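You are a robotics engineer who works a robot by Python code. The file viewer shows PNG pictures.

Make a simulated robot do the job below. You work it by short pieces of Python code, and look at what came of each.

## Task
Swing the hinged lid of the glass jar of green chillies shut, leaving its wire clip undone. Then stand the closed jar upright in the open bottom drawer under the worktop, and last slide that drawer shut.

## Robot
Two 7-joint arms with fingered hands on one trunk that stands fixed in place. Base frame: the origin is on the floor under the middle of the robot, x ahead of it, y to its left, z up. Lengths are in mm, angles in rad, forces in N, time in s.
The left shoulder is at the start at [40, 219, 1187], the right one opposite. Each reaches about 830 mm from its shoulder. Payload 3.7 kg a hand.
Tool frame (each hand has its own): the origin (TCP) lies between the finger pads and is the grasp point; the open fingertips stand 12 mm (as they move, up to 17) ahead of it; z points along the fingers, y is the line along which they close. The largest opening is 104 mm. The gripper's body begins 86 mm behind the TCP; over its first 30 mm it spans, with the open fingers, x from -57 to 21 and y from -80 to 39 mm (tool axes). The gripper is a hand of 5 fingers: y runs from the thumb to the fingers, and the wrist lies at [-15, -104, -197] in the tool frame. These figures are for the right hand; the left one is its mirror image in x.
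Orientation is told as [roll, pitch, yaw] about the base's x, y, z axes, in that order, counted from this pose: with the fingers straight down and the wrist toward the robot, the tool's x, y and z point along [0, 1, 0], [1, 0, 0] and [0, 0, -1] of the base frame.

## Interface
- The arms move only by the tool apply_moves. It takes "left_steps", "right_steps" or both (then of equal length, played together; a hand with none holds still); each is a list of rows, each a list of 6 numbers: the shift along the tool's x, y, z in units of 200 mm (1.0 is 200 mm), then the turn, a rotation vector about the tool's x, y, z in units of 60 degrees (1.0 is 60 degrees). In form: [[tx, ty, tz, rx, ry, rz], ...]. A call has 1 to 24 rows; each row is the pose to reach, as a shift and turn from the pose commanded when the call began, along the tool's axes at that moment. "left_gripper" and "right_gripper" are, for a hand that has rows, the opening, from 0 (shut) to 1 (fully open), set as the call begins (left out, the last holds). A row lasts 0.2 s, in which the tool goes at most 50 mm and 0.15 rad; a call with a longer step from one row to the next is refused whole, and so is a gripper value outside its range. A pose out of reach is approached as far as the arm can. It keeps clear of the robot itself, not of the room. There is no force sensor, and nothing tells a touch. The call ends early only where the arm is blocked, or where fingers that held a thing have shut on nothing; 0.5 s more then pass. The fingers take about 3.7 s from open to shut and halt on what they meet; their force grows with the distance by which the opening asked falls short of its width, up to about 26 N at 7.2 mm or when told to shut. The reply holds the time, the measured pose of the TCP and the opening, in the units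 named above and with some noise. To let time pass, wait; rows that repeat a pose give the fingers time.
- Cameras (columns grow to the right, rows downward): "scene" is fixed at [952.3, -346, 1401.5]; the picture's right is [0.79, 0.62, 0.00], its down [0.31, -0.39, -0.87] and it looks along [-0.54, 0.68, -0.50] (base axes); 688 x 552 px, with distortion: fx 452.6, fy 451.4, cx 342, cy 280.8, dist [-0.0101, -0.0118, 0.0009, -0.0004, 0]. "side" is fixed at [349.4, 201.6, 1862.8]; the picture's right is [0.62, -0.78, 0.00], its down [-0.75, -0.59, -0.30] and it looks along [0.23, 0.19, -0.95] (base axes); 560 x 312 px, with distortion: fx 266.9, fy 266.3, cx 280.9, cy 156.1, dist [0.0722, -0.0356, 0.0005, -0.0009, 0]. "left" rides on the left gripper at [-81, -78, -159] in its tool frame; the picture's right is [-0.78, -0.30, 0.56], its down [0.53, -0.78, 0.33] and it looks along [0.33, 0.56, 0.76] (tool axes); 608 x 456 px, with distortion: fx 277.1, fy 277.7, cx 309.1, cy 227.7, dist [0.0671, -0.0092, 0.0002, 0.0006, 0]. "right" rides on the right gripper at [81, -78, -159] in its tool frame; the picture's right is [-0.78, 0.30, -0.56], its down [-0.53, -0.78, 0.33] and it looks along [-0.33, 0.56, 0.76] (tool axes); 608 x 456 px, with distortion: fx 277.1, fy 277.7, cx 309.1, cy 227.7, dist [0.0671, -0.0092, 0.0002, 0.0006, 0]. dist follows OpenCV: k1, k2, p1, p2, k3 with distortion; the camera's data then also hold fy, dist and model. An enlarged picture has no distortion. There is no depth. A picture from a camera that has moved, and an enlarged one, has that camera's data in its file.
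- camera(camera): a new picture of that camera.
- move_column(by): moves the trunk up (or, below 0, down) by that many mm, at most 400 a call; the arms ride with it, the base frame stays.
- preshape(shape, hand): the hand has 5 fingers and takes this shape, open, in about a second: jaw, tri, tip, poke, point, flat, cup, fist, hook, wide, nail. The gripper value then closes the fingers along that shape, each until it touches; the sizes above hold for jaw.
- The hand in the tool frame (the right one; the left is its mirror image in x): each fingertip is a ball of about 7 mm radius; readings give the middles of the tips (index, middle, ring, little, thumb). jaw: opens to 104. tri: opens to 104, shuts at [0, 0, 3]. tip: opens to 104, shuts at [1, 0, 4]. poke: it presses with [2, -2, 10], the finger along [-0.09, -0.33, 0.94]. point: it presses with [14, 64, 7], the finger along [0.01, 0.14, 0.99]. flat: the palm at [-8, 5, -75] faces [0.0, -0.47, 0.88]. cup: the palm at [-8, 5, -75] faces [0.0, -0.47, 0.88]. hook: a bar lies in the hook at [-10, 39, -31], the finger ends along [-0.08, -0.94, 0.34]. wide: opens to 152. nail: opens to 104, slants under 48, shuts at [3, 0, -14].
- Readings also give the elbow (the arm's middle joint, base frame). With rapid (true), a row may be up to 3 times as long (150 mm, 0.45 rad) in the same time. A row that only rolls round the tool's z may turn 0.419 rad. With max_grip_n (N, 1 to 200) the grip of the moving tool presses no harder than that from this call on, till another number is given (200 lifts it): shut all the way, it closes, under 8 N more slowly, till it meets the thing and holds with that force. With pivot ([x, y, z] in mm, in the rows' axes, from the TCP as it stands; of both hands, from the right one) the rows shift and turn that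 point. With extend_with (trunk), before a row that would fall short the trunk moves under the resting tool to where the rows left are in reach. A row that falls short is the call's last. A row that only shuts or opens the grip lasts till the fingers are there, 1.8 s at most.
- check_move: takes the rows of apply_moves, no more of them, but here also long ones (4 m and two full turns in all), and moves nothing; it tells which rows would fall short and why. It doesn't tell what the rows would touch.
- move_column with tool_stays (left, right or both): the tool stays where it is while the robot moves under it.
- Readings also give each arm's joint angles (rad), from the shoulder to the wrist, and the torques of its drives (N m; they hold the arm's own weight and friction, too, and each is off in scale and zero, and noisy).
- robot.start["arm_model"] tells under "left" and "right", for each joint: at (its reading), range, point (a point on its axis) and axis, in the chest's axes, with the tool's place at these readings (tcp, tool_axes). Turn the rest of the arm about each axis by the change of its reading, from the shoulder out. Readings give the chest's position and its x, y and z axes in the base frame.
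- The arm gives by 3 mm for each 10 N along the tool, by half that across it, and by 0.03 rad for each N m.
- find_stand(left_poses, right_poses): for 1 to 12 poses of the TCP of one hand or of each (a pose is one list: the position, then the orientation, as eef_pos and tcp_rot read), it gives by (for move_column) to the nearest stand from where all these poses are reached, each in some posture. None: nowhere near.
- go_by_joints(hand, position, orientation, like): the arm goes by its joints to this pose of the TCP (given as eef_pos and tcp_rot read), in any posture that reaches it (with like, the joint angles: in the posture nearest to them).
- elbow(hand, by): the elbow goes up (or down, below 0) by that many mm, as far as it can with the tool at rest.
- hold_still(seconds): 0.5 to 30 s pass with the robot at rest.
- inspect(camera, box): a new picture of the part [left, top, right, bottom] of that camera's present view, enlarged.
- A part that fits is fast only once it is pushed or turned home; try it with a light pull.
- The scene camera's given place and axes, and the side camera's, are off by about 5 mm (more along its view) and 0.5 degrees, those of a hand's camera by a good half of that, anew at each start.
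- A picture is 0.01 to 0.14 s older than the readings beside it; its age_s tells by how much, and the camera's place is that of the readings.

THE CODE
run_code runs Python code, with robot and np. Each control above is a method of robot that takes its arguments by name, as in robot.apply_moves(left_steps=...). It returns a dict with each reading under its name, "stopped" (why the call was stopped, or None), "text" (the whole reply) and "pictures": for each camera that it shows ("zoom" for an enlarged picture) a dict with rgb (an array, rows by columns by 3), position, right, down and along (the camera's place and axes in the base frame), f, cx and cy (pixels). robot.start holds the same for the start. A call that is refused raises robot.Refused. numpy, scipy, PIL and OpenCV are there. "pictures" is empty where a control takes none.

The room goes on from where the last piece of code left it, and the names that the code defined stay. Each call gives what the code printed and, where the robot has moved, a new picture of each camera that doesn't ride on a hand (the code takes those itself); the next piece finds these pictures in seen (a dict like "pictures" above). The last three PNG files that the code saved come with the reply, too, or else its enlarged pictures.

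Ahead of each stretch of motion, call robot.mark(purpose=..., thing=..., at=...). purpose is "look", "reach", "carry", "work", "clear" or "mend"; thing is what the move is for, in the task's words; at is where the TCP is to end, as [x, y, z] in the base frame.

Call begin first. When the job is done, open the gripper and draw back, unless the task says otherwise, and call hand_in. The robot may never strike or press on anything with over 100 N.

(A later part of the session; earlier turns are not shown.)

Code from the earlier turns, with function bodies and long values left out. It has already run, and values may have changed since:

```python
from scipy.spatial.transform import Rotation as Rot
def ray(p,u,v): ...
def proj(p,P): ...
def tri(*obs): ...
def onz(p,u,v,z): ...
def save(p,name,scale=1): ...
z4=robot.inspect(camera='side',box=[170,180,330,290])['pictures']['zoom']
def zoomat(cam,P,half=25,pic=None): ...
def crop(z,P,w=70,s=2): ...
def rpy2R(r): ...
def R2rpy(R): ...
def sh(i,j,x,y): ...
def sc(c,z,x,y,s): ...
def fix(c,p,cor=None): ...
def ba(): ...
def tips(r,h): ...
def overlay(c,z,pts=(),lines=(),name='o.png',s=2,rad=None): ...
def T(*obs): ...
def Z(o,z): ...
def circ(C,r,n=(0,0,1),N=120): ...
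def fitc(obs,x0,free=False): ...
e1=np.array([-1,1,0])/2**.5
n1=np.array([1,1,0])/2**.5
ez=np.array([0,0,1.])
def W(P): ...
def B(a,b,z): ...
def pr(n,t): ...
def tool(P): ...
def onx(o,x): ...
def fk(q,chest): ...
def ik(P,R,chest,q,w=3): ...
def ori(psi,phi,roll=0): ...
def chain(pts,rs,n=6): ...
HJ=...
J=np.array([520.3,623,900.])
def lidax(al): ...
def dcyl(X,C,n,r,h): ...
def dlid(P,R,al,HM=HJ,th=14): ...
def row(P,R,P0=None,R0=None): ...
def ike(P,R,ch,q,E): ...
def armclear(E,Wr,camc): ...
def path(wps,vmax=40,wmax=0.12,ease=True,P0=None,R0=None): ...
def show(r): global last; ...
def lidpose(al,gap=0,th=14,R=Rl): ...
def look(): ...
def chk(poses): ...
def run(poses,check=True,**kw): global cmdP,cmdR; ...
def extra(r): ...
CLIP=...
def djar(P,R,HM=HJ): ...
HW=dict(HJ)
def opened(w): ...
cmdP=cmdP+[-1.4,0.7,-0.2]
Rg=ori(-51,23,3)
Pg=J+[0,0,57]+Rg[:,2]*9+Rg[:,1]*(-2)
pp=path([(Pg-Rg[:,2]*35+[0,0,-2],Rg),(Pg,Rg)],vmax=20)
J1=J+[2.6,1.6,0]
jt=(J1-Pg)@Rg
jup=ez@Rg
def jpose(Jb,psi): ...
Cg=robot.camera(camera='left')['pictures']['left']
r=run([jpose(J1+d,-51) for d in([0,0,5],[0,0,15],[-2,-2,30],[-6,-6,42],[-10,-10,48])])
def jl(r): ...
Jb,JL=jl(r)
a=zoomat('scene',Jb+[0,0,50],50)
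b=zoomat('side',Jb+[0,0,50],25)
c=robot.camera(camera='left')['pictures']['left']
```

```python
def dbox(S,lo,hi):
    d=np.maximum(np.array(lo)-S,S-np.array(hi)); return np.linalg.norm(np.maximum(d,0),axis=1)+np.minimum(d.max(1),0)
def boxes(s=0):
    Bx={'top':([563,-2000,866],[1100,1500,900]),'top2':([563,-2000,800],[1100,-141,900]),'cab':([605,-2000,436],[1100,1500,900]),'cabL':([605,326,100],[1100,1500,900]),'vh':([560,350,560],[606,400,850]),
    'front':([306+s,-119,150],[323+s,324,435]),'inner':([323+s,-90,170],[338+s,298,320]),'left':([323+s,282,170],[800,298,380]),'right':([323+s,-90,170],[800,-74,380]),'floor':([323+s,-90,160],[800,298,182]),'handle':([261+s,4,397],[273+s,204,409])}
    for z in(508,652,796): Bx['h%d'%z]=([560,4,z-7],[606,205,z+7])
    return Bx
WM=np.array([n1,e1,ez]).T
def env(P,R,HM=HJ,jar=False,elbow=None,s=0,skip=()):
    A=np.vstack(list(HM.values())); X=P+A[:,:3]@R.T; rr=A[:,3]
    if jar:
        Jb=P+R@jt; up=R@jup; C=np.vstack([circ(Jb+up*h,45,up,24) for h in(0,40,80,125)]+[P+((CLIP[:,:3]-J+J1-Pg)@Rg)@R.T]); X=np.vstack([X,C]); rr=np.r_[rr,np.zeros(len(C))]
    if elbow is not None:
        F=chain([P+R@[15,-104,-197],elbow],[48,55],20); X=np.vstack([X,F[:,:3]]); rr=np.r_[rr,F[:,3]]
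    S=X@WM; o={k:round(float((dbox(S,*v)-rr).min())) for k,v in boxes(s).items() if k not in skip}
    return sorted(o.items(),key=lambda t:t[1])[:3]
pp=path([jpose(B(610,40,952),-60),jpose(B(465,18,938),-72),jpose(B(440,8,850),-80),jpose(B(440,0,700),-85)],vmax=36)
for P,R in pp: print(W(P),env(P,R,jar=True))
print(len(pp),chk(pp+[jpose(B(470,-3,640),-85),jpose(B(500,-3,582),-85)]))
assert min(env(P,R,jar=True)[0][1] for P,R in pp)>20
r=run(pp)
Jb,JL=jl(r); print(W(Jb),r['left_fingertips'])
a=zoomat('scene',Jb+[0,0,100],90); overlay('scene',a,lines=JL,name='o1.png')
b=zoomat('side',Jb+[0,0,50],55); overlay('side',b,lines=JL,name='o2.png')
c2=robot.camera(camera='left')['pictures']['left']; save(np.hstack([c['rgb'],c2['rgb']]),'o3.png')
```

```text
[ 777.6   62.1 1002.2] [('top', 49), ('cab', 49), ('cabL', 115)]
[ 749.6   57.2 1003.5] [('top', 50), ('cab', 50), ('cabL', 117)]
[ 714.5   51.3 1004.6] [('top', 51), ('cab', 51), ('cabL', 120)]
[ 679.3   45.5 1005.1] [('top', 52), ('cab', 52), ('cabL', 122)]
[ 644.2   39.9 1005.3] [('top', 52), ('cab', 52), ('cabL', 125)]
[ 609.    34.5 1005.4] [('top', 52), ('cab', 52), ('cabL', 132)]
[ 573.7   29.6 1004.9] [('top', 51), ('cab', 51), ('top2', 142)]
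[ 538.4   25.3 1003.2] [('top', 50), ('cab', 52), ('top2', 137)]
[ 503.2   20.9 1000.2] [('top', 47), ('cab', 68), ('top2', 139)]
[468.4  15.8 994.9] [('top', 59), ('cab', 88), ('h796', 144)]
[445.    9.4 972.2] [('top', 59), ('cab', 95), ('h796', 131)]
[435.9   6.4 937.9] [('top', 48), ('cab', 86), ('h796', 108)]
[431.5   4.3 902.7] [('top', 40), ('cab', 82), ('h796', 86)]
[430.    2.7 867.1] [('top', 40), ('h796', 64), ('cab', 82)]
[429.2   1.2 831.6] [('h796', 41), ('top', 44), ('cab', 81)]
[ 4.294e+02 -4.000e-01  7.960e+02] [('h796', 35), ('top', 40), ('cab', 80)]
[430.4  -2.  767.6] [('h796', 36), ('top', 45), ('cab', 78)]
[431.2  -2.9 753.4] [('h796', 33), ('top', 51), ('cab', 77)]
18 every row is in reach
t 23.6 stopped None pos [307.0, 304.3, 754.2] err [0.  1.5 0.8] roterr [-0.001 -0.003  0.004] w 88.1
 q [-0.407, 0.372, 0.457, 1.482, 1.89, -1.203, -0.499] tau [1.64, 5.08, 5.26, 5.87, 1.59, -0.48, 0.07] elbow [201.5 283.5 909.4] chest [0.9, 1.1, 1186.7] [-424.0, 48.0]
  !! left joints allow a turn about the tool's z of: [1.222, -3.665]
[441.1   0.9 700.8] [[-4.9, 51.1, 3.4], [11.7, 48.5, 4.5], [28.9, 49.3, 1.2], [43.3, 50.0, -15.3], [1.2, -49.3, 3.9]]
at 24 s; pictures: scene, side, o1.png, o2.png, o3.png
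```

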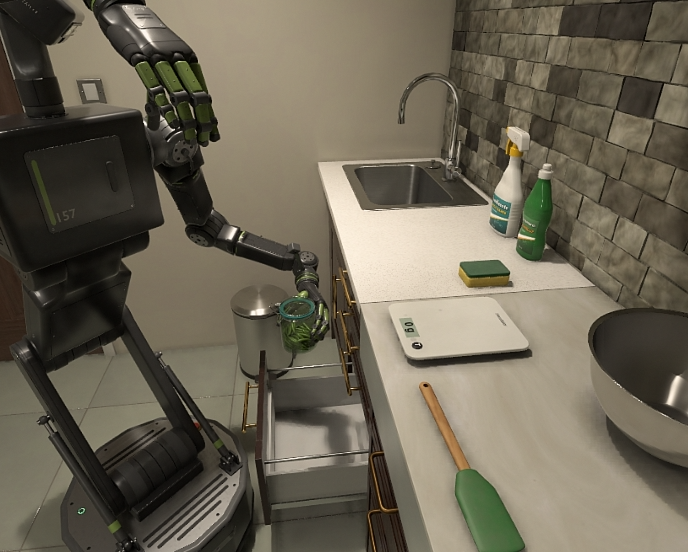

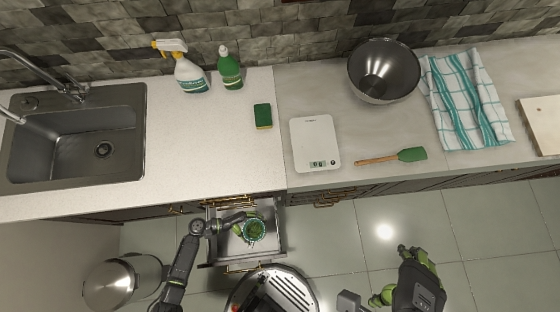

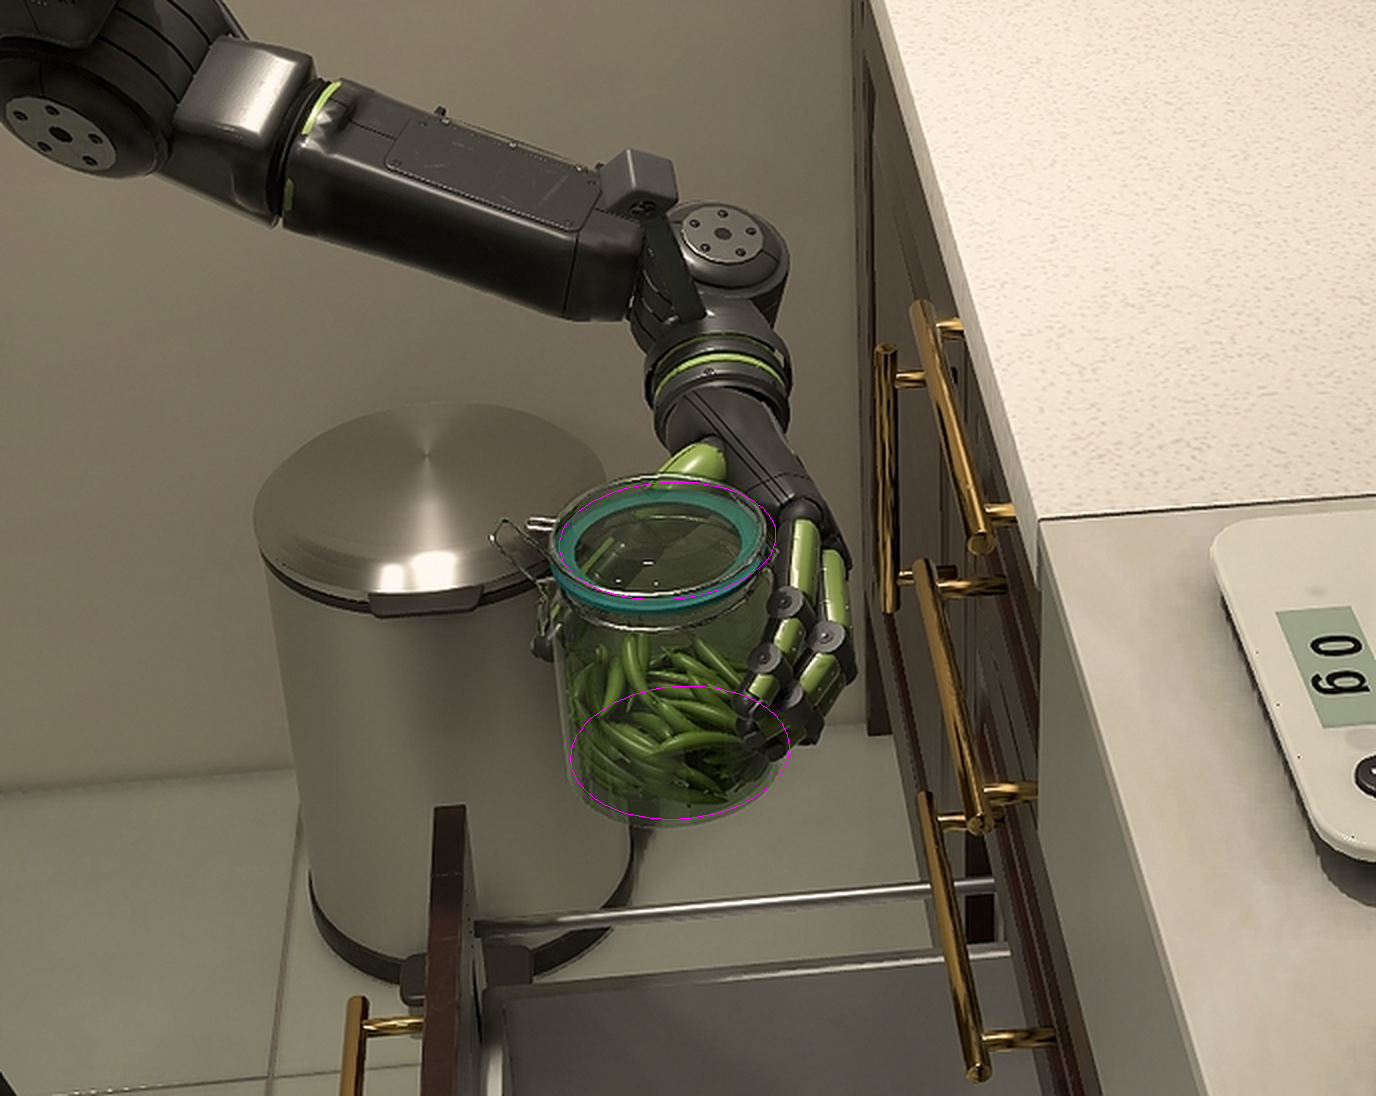

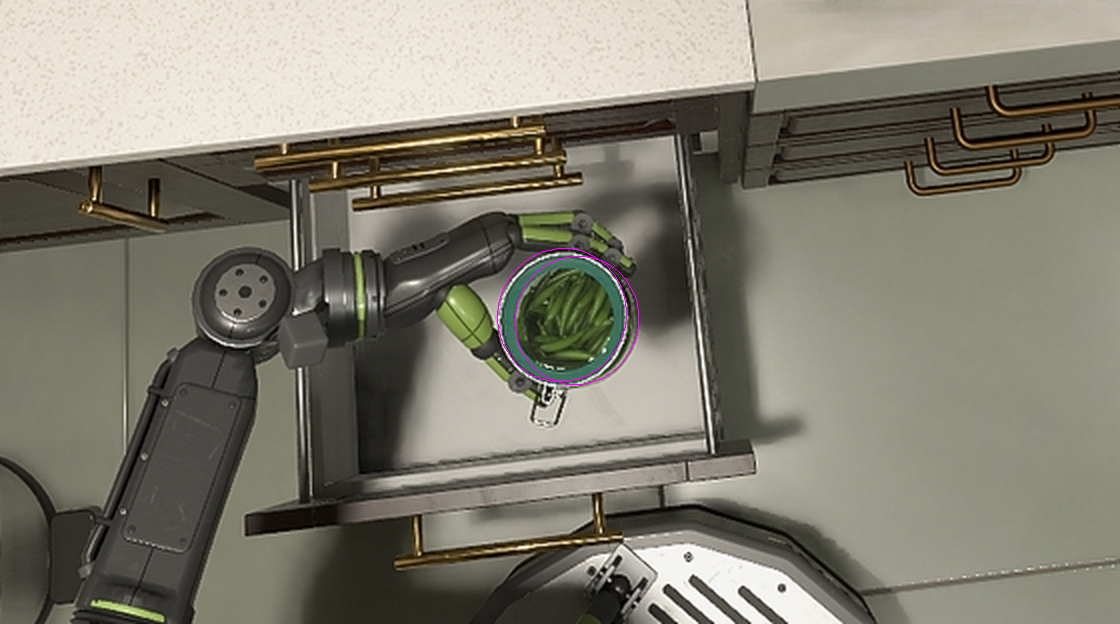

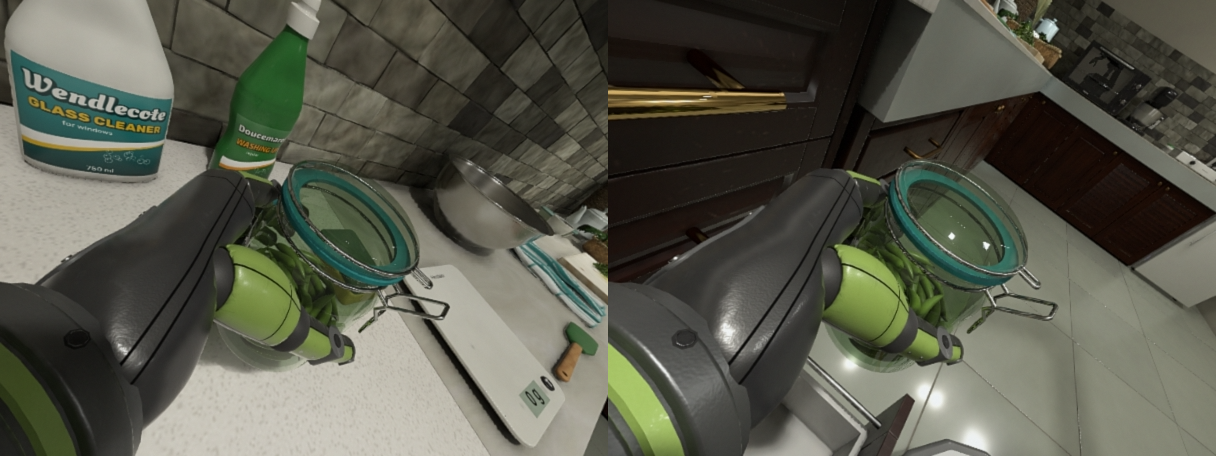

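```python
HG=opened(96); HG['wrist']=chain([(15,-58,-136),(15,-104,-197)],[36,46])
def env(P,R,HM=HG,jar=False,elbow=None,s=0,skip=(),n=4):
    A=np.vstack(list(HM.values())); X=P+A[:,:3]@R.T; rr=A[:,3]
    if jar:
        Jb=P+R@jt; up=R@jup; C=np.vstack([circ(Jb+up*h,45,up,24) for h in(0,40,80,125)]+[P+((CLIP[:,:3]-J+J1-Pg)@Rg)@R.T]); X=np.vstack([X,C]); rr=np.r_[rr,np.zeros(len(C))]
    if elbow is not None:
        F=chain([P+R@[15,-104,-197],elbow],[37,44],20); X=np.vstack([X,F[:,:3]]); rr=np.r_[rr,F[:,3]]
    S=X@WM; o={k:round(float((dbox(S,*v)-rr).min())) for k,v in boxes(s).items() if k not in skip}
    return sorted(o.items(),key=lambda t:t[1])[:n]
qn=np.array(r['left_joint angles']); chest=np.array(r['chest position'])
p_,R_,js=fk(qn,chest); print('fk err',p_-r['left_eef_pos'],js[3]-r['left_elbow'])
for psi,Ja,Jb_,z in[(-85,468,-4,605),(-90,462,-4,605),(-90,462,-4,590),(-95,445,-2,600)]:
    P,R=jpose(B(Ja,Jb_,z),psi); print(psi,Ja,z)
    for ang in(-45,-20,0,30):
        E=B(345,170,945)+200*(np.cos(np.radians(ang))*B(-.25,.97,0)+np.sin(np.radians(ang))*B(.8,.2,.56))
        q,e=ike(P,R,chest,qn,E); js=fk(q,chest)[2]; dz=np.array([0,0,182-z])
        print('  ',ang,q.round(2),round(e,1),W(js[3]),env(P+dz,R,jar=True,elbow=js[3]+dz,skip=('floor',),n=3),env(P+dz+[0,0,240],R,jar=True,n=1),'cam',armclear(js[3],js[5],P+R@[-88,-84,-167])['cam'])
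```

```text
fk err [-1.53916466 -3.03841414  1.54757507] [-1.22548433 -0.78616198  2.92082228]
-85 468 605
   -45 [-0.1   0.41  0.34  0.85  1.93 -1.3  -0.86] 0.1 [268.4 227.3 898.9] [('front', -40), ('handle', 10), ('right', 19)] [('h508', 13)] cam 82
   -20 [-0.13  0.57 -0.04  0.85  2.36 -1.15 -0.97] 0.1 [293.5 258.5 920.9] [('front', -19), ('left', 12), ('right', 19)] [('h508', 13)] cam 85
   0 [-0.1   0.71 -0.38  0.85  2.73 -1.06 -1.1 ] 0.1 [320.8 271.8 941.4] [('front', 8), ('left', 9), ('right', 19)] [('h508', 13)] cam 85
   30 [-0.07  0.74 -0.48  0.85  2.84 -1.05 -1.15] 0.1 [329.6 273.4 947.5] [('left', 9), ('front', 16), ('right', 19)] [('h508', 13)] cam 84
-90 462 605
   -45 [-0.05  0.42  0.33  0.79  1.88 -1.38 -0.89] 0.1 [281.9 220.4 900.9] [('front', -35), ('right', 17), ('handle', 18)] [('h508', 8)] cam 77
   -20 [-0.08  0.58 -0.05  0.79  2.29 -1.23 -0.97] 0.1 [303.9 248.7 920.8] [('front', -11), ('right', 17), ('left', 18)] [('h508', 8)] cam 80
   0 [-0.05  0.7  -0.38  0.79  2.64 -1.15 -1.09] 0.1 [328.  261.1 939.5] [('front', 13), ('left', 15), ('right', 17)] [('h508', 8)] cam 80
   30 [-0.    0.76 -0.58  0.79  2.84 -1.12 -1.16] 0.1 [342.6 263.5 950. ] [('left', 15), ('right', 17), ('front', 27)] [('h508', 8)] cam 79
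-90 462 590
   -45 [ 0.01  0.44  0.29  0.65  1.91 -1.39 -0.97] 0.1 [296.2 210.  903. ] [('front', -17), ('right', 17), ('left', 34)] [('h508', 8)] cam 71
   -20 [-0.01  0.57 -0.11  0.65  2.33 -1.27 -1.05] 0.1 [314.5 232.3 918.8] [('front', 2), ('right', 17), ('left', 27)] [('h508', 8)] cam 74
   0 [ 0.03  0.66 -0.45  0.65  2.68 -1.2  -1.14] 0.1 [334.1 241.9 933.5] [('right', 17), ('front', 21), ('left', 24)] [('h508', 8)] cam 74
   30 [ 0.06  0.71 -0.62  0.65  2.84 -1.19 -1.19] 0.1 [344.  243.4 940.4] [('right', 17), ('left', 24), ('front', 30)] [('h508', 8)] cam 74
-95 445 600
   -45 [-0.03  0.43  0.31  0.74  1.84 -1.44 -0.93] 0.1 [287.1 216.1 901.4] [('front', -29), ('right', 17), ('handle', 24)] [('h508', 7)] cam 71
   -20 [-0.05  0.57 -0.08  0.74  2.25 -1.3  -1.  ] 0.1 [308.1 242.3 919.8] [('front', -7), ('right', 17), ('left', 23)] [('h508', 7)] cam 74
   0 [-0.02  0.69 -0.41  0.74  2.59 -1.22 -1.1 ] 0.1 [330.7 253.7 937.1] [('front', 16), ('right', 17), ('left', 20)] [('h508', 7)] cam 75
   30 [ 0.04  0.76 -0.67  0.74  2.84 -1.18 -1.19] 0.1 [348.7 255.8 949.9] [('right', 17), ('left', 21), ('front', 33)] [('h508', 7)] cam 74
at 24 s; pictures: none, as the robot has not moved
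```

```python
pp=path([jpose(B(452,-5,594),-90)],vmax=34)
r=run(pp)
r=robot.elbow(hand='left',by=55); show(r); extra(r)
def now(r): return np.array(r['left_eef_pos']),rpy2R(r['left_tcp_rot']),np.array(r['left_elbow'])
P,R,E=now(r)
for d in(0,100,200,250,300,350,400,412): dz=np.array([0,0,-d]); print(d,env(P+dz,R,jar=True,elbow=E+dz))
Jb,JL=jl(r); print(W(Jb),r['left_fingertips'])
a=zoomat('scene',Jb+[0,0,130],100); overlay('scene',a,lines=JL,name='o1.png')
b=zoomat('side',Jb+[-60,60,50],55); overlay('side',b,lines=JL,name='o2.png')
c2=robot.camera(camera='left')['pictures']['left']; save(np.hstack([c['rgb'],c2['rgb']]),'o3.png')
```

```text
t 25.2 stopped None pos [318.0, 307.7, 646.6] err [-0.3 -0.5 -0.8] roterr [-0.001 -0.001 -0.002] w 90.0
 q [-0.061, 0.401, 0.342, 0.78, 1.864, -1.379, -0.915] tau [4.12, 6.11, 3.12, 4.65, 1.38, -1.18, 0.01] elbow [273.2 219.3 895.6] chest [1.1, 1.1, 1186.7] [-424.0, 48.0]
  !! left joints allow a turn about the tool's z of: [0.175, -2.793]
t 26.7 stopped None pos [318.2, 308.1, 646.1] err [-0.1 -0.1 -1.3] roterr [ 0.     0.002 -0.002] w 90.1
 q [-0.042, 0.693, -0.44, 0.775, 2.693, -1.138, -1.133] tau [3.49, 6.75, 5.61, 3.14, 0.92, -1.41, 0.12] elbow [324.1 259.2 941.6] chest [1.1, 1.7, 1187.7] [-424.0, 48.0]
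0 [('h652', 16), ('h796', 58), ('cab', 59), ('top', 101)]
100 [('h508', 26), ('h652', 27), ('cab', 59), ('front', 102)]
200 [('h508', 14), ('right', 27), ('cab', 59), ('front', 70)]
250 [('right', 20), ('h508', 30), ('cab', 59), ('left', 64)]
300 [('right', 16), ('left', 39), ('inner', 59), ('front', 60)]
350 [('right', 16), ('left', 35), ('front', 53), ('inner', 55)]
400 [('floor', 11), ('right', 16), ('left', 21), ('front', 23)]
412 [('floor', -1), ('front', 15), ('right', 16), ('left', 18)]
[451.8  -4.9 592.7] [[-4.3, 53.4, 2.6], [11.7, 48.5, 4.5], [28.4, 49.2, 1.5], [43.3, 50.0, -15.3], [0.4, -49.8, 3.8]]
at 27 s; pictures: scene, side, o1.png, o2.png, o3.png
```

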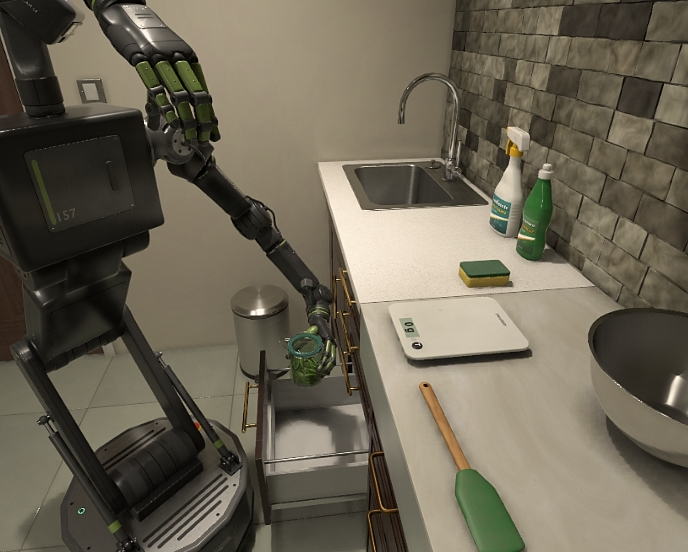

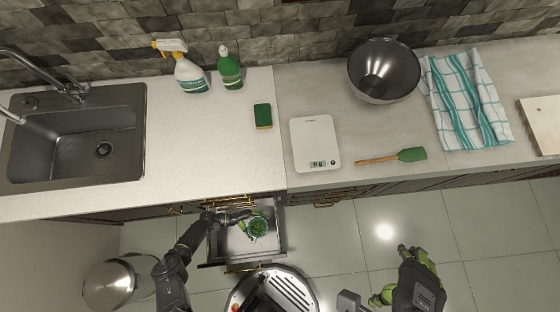

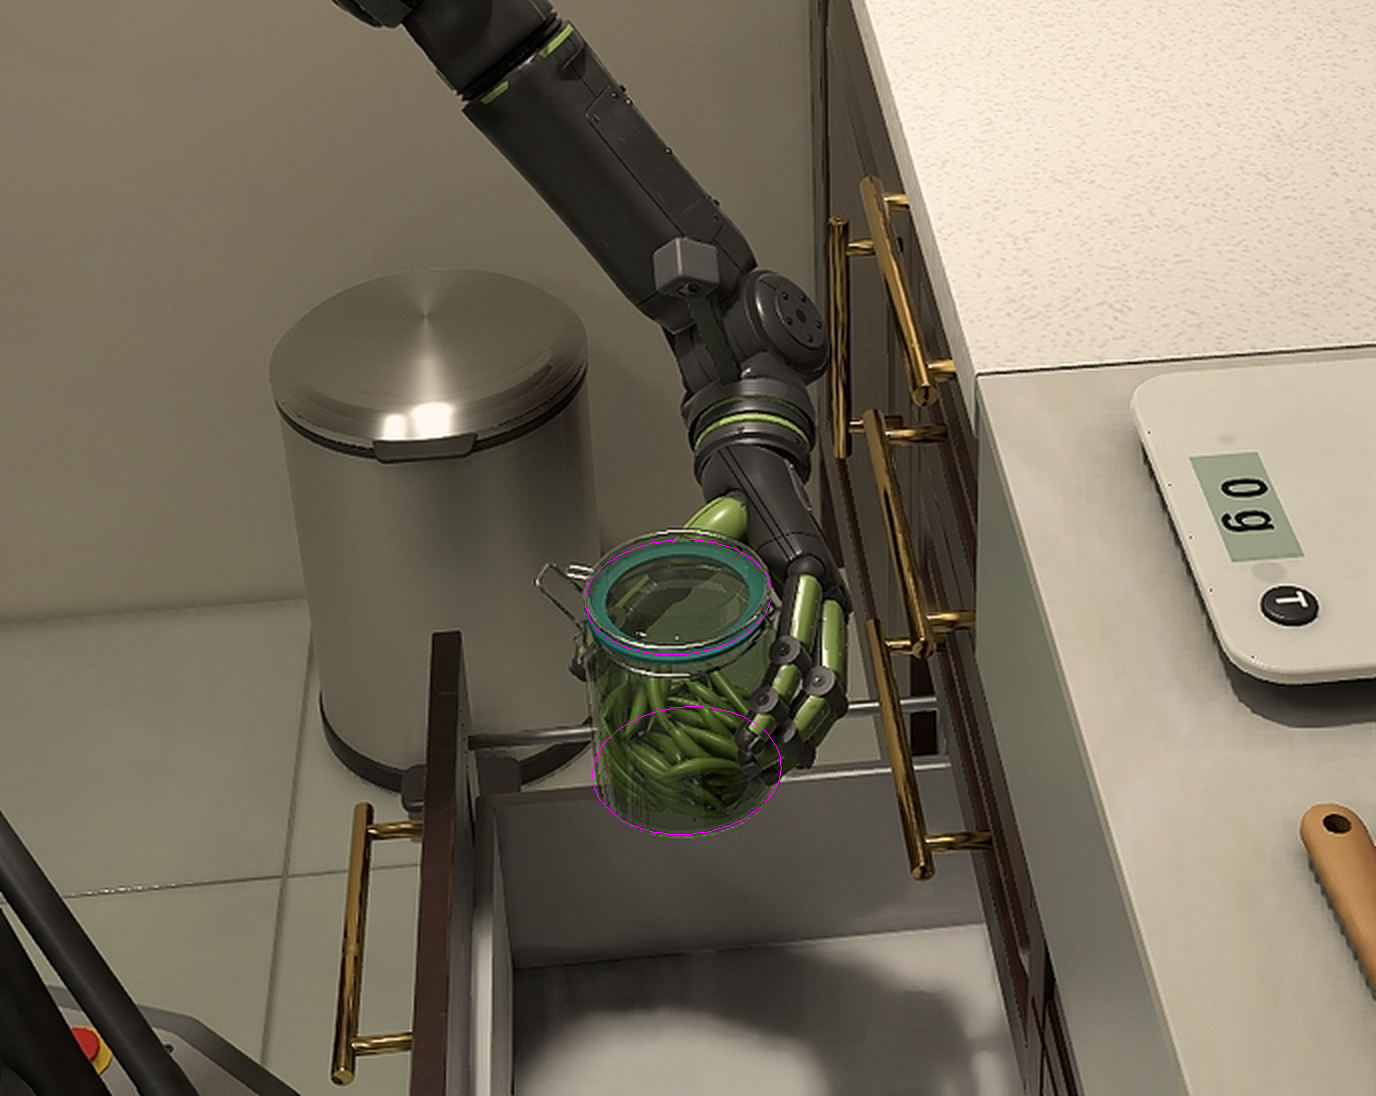

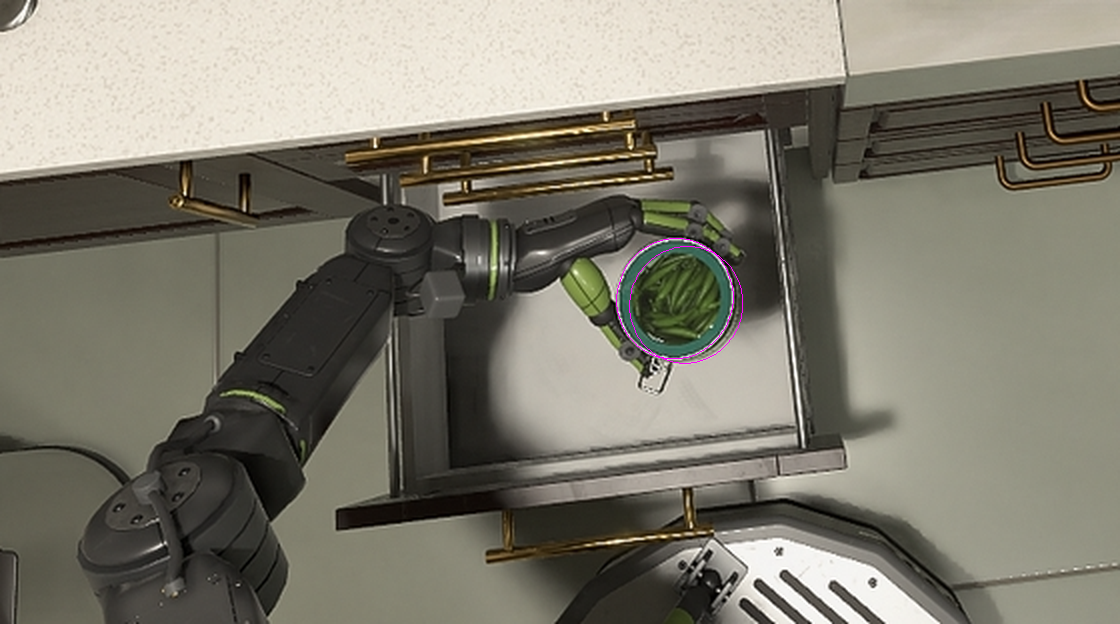

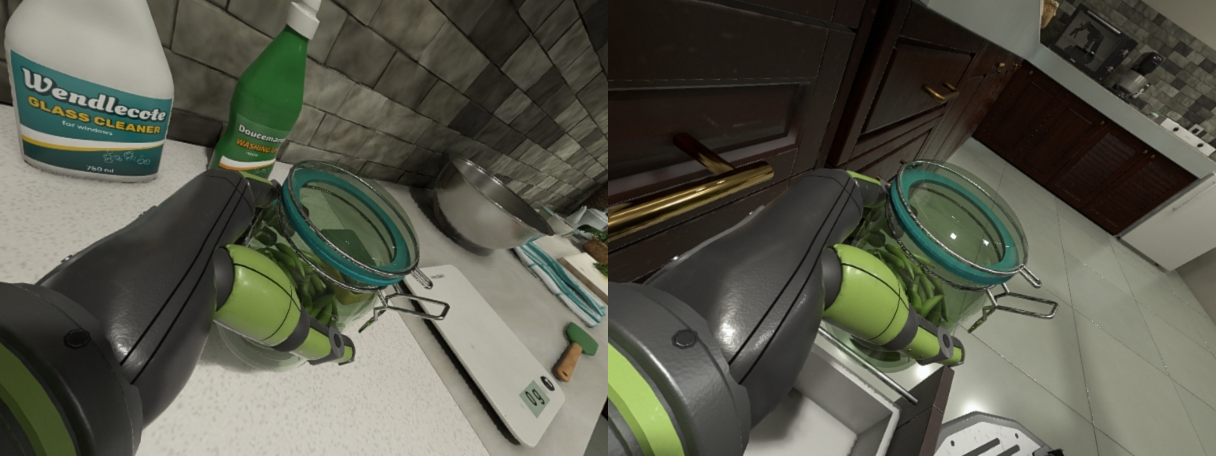

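```python
pr('wrist disk',T(sc('scene',a,800,318,2),sc('side',b,393,219,2)))
def onb(o,bb):
    oo,d=ray(fix(o[0],o[1]),o[2],o[3]); return W(oo+d*(bb-oo@e1)/(d@e1))
print('wrist edge',onb(sc('scene',a,830,360,2),205),'wrist ctr',W(P+R@[15,-104,-197]))
print('knuckle',onb(sc('scene',a,852,600,2),35))
print('forearm low edge',[onb(sc('scene',a,463,105,2),bb) for bb in(215,245,275)],[onb(sc('scene',a,635,308,2),bb) for bb in(190,215,240)])
zf=robot.inspect(camera='left',box=[150,330,350,456])['pictures']['zoom']
DL=[np.array([B(500,-73,182),B(338,-73,182),B(338,100,182)]),np.array([B(338,-73,182),B(338,-73,320)]),np.array([B(324,-82.5,373),B(500,-82.5,373)]),np.array([B(322.5,0,434),B(322.5,-119,434),B(306.5,-119,434),B(306.5,0,434)])]
overlay('left',zf,lines=DL,name='o1.png'); save(np.clip(zf['rgb']*1.6,0,255),'o2.png',2)
```

```text
wrist disk [237.9 509.2 726.1] [528.3 191.8 726.1] [0.9, 0.9]
wrist edge [544.2 205.  690.3] wrist ctr [499.9 200.8 704.1]
knuckle [536.4  35.  660. ]
forearm low edge [array([361.8, 215. , 849.6]), array([360., 245., 835.]), array([358.1, 275. , 820.3])] [array([441.5, 190. , 739.7]), array([441.7, 215. , 724.7]), array([441.9, 240. , 709.7])]
at 27 s; pictures: o1.png, o2.png
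```

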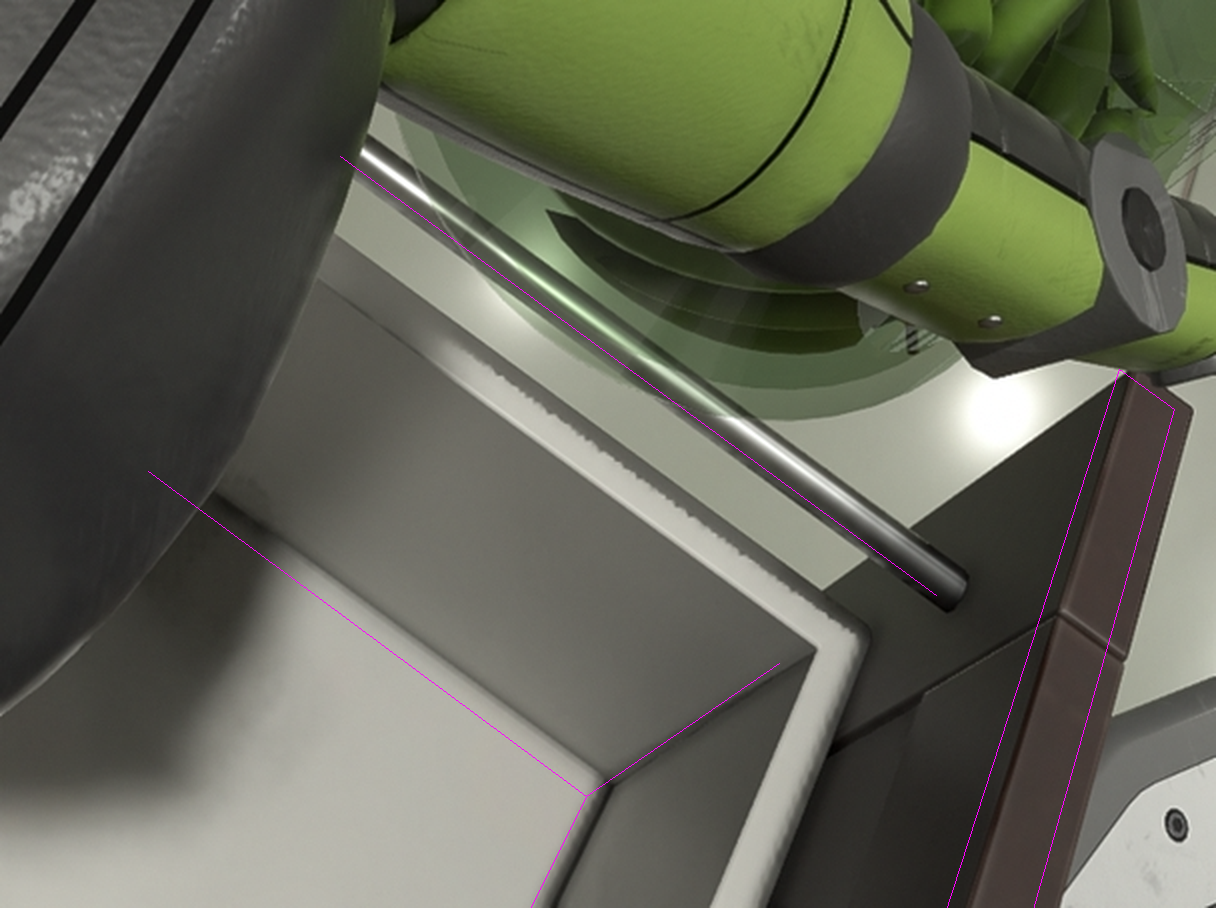

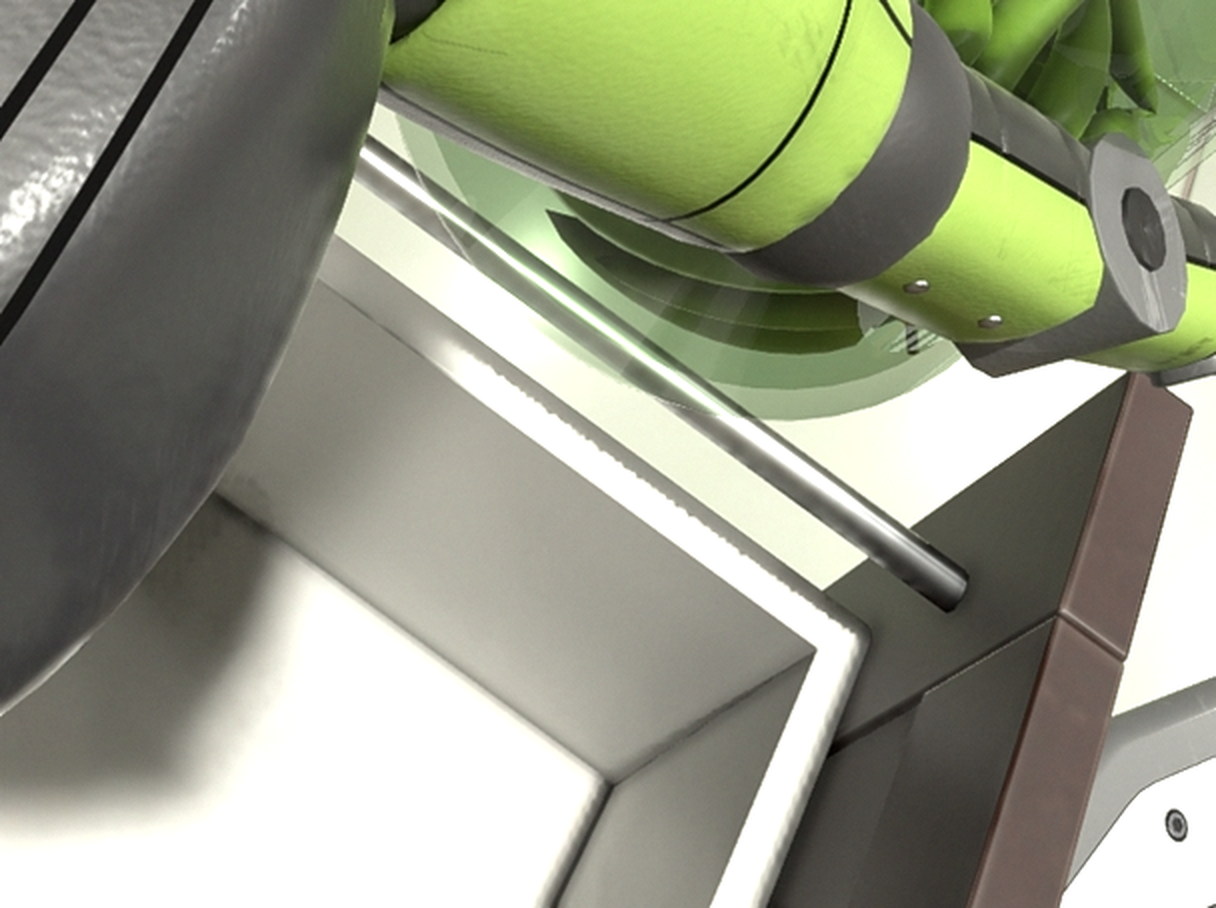

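```python
def col(by,**kw):
    global cmdP
    r=robot.move_column(by=by,**kw)
    if not kw: cmdP=cmdP+[0,0,by]
    show(r); extra(r); return r
r=col(-350)
P,R,E=now(r); Jb,JL=jl(r); print(W(Jb),r['left_fingertips'],env(P,R,jar=True,elbow=E))
a=zoomat('scene',B(400,100,380),95); overlay('scene',a,lines=JL,name='o1.png')
b=zoomat('side',B(400,130,380),45); overlay('side',b,lines=JL,name='o2.png')
c2=robot.camera(camera='left')['pictures']['left']; overlay('left',c2,lines=[np.linspace(l[i],l[i+1],10) for l in DL for i in range(len(l)-1)]+JL,name='o3.png')
```

```text
t 31.4 stopped None pos [317.6, 308.9, 297.8] err [-0.7  0.7  0.4] roterr [-0.001  0.    -0.003] w 90.8
 q [-0.04, 0.705, -0.463, 0.785, 2.719, -1.131, -1.138] tau [4.05, 6.56, 5.53, 2.65, 0.93, -1.48, 0.08] elbow [330.6 264.3 590.2] chest [-0.2, 2.0, 835.1] [-74.0, 398.0]
[452.   -4.  244.4] [[-4.7, 54.4, 2.7], [11.7, 48.5, 4.5], [28.4, 49.2, 1.5], [43.3, 50.0, -15.3], [0.4, -49.8, 3.8]] [('right', 17), ('left', 33), ('inner', 55), ('front', 56)]
at 31 s; pictures: scene, side, o1.png, o2.png, o3.png
```

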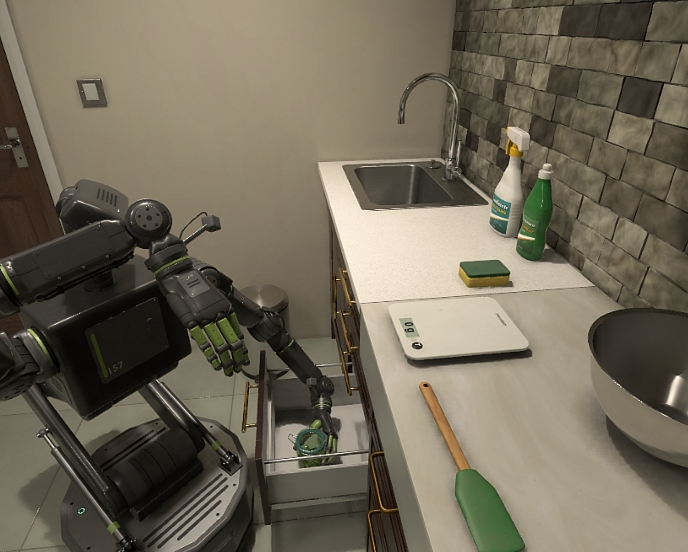

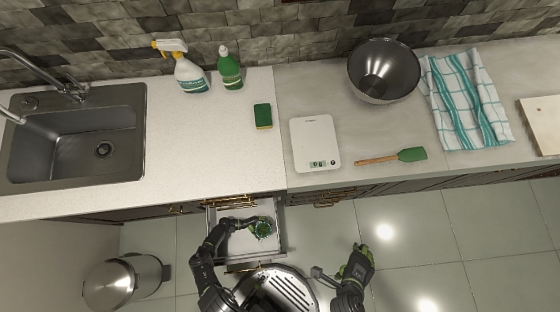

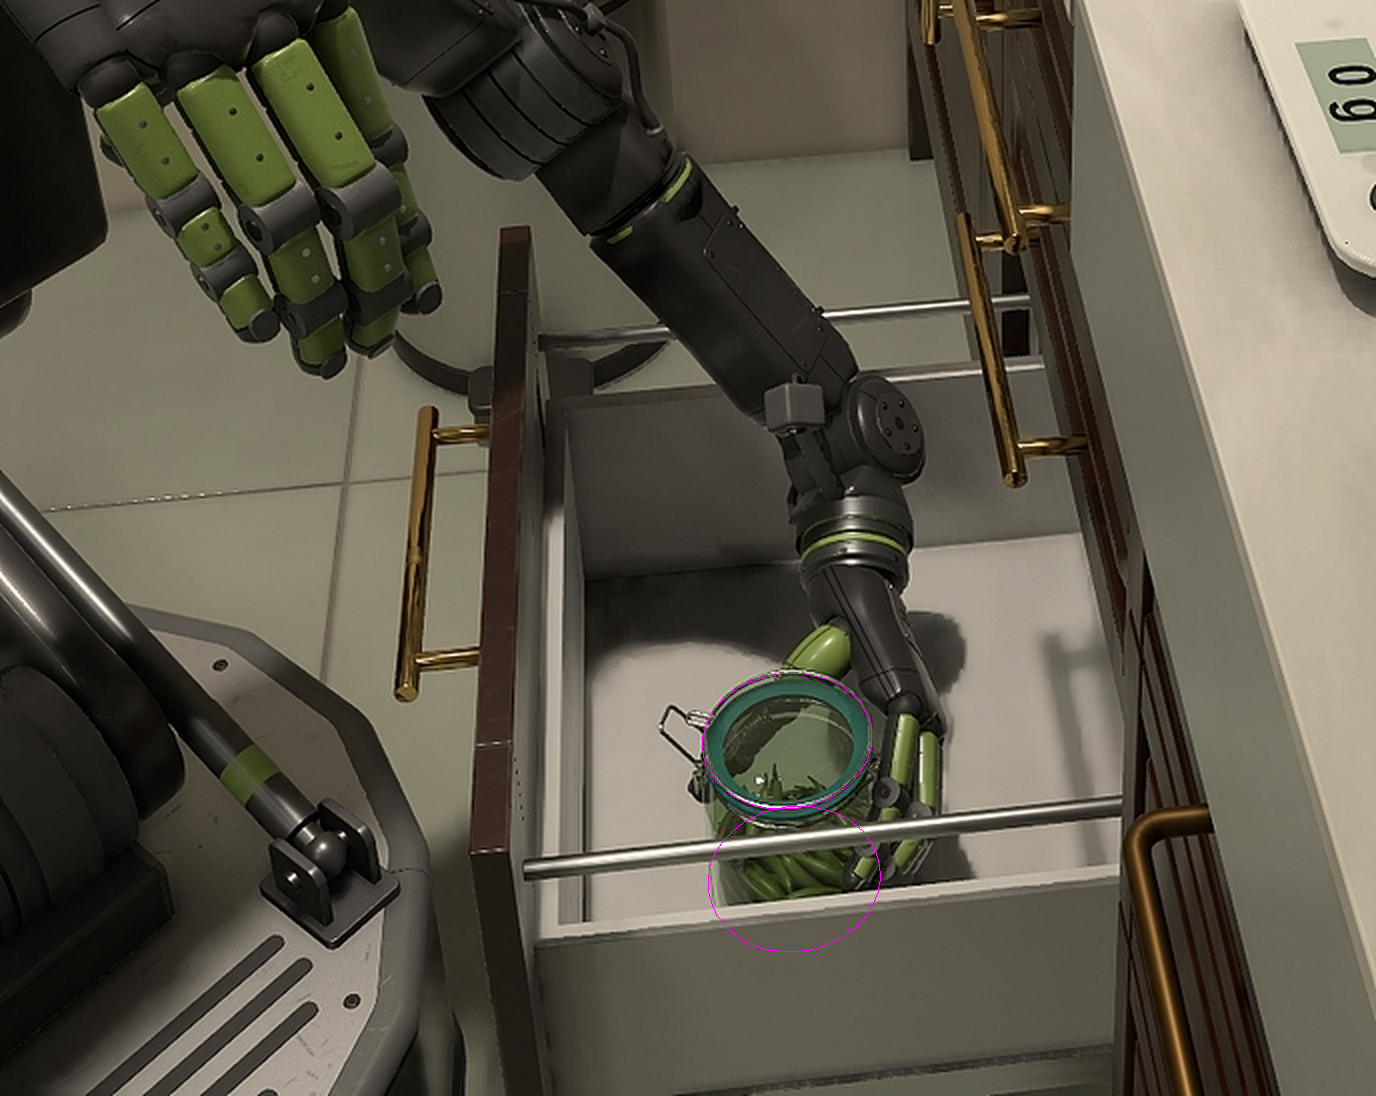

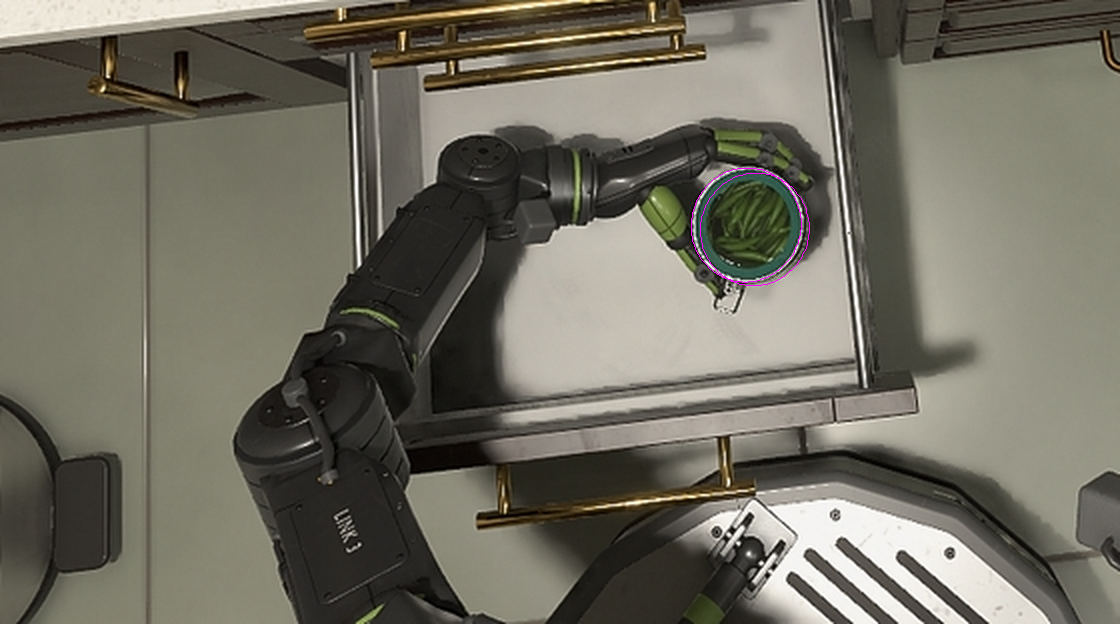

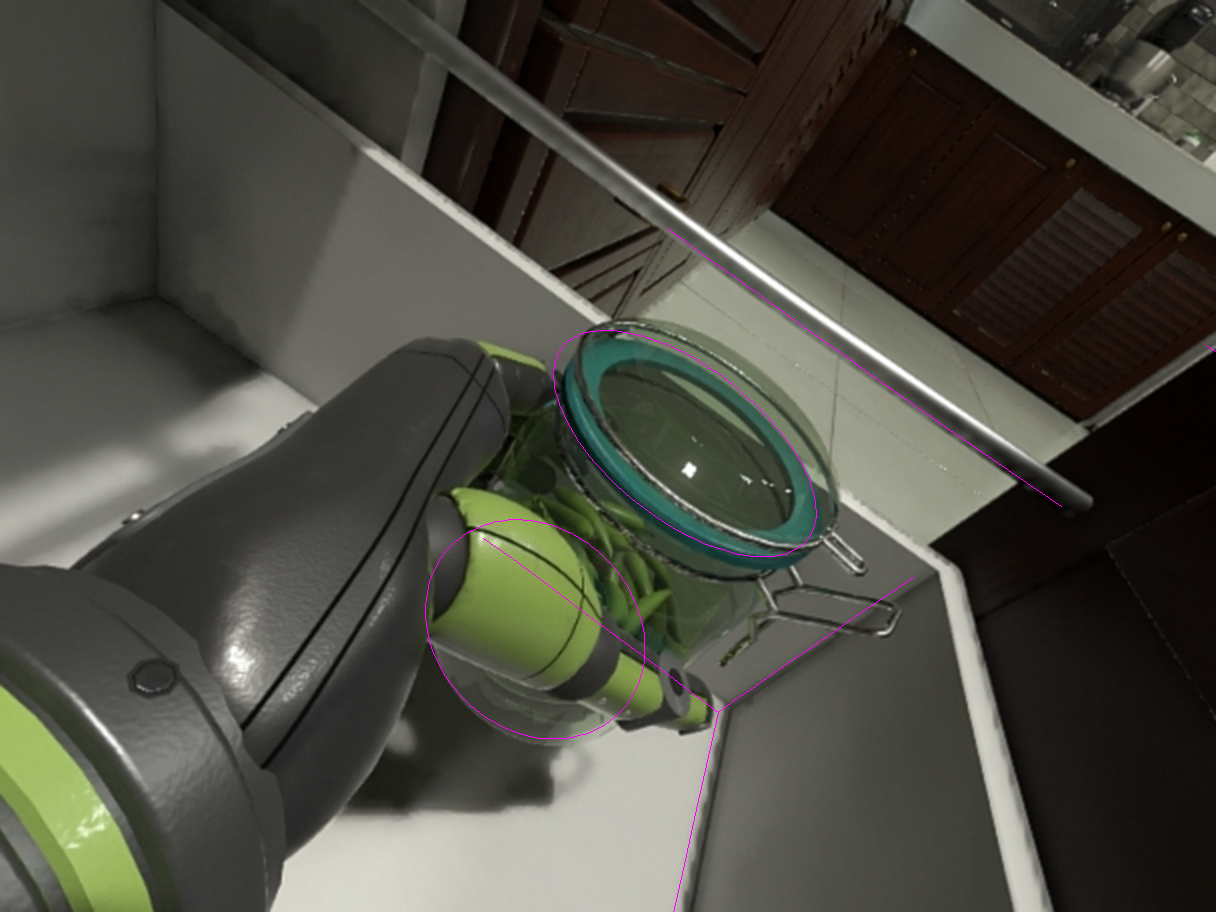

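```python
zg=robot.inspect(camera='left',box=[260,140,500,390])['pictures']['zoom']; save(np.clip(zg['rgb']*1.5,0,255),'o1.png',2)
pr('floor corner',T(sc('left',zf,610,785,2),sc('left',c2,729,712,2)))
pr('floor corner3',T(sc('left',zf,610,785,2),sc('left',c2,729,712,2),sc('side',z4,720,400,2)))
pr('wall top corner',T(sc('left',zf,816,650,2),sc('left',c2,940,567,2)))
pr('wall top corner3',T(sc('left',zf,816,650,2),sc('left',c2,940,567,2),sc('scene',a,559,924,2)))
pr('rail end',T(sc('left',zf,958,592,2),sc('left',c2,1080,502,2),sc('scene',a,527,869,2),sc('side',b,867,385,2)))
pr('clip tip',T(sc('left',c2,896,618,2),sc('scene',a,664,717,2),sc('side',b,724,311,2)))
pr('loop tip',T(sc('left',c2,862,570,2),sc('scene',a,689,716,2)))
aa=zoomat('scene',Jb+[0,0,80],45); bb=zoomat('side',Jb+[0,0,80],20); save(aa,'o2.png',2); save(bb,'o3.png',2)
```

```text
floor corner [290.6 179.3 181.5] [332.3 -78.7 181.5] [0.9, 0.9]
floor corner3 [289.8 184.3 188. ] [335.2 -74.6 188. ] [2.2, 1.8, 1.5]
wall top corner [290.  181.3 328.8] [333.3 -76.9 328.8] [0.1, 0.1]
wall top corner3 [291.2 181.7 328.1] [334.4 -77.4 328.1] [1.4, 1.4, 2.8]
rail end [288.2 169.8 377.5] [323.9 -83.7 377.5] [2.8, 2.3, 2.6, 2.5]
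clip tip [262.6 288.2 355.4] [389.5  18.1 355.4] [2.5, 2.0, 1.0]
loop tip [274.1 293.5 358.5] [401.4  13.7 358.5] [2.3, 2.3]
at 31 s; pictures: o1.png, o2.png, o3.png
```

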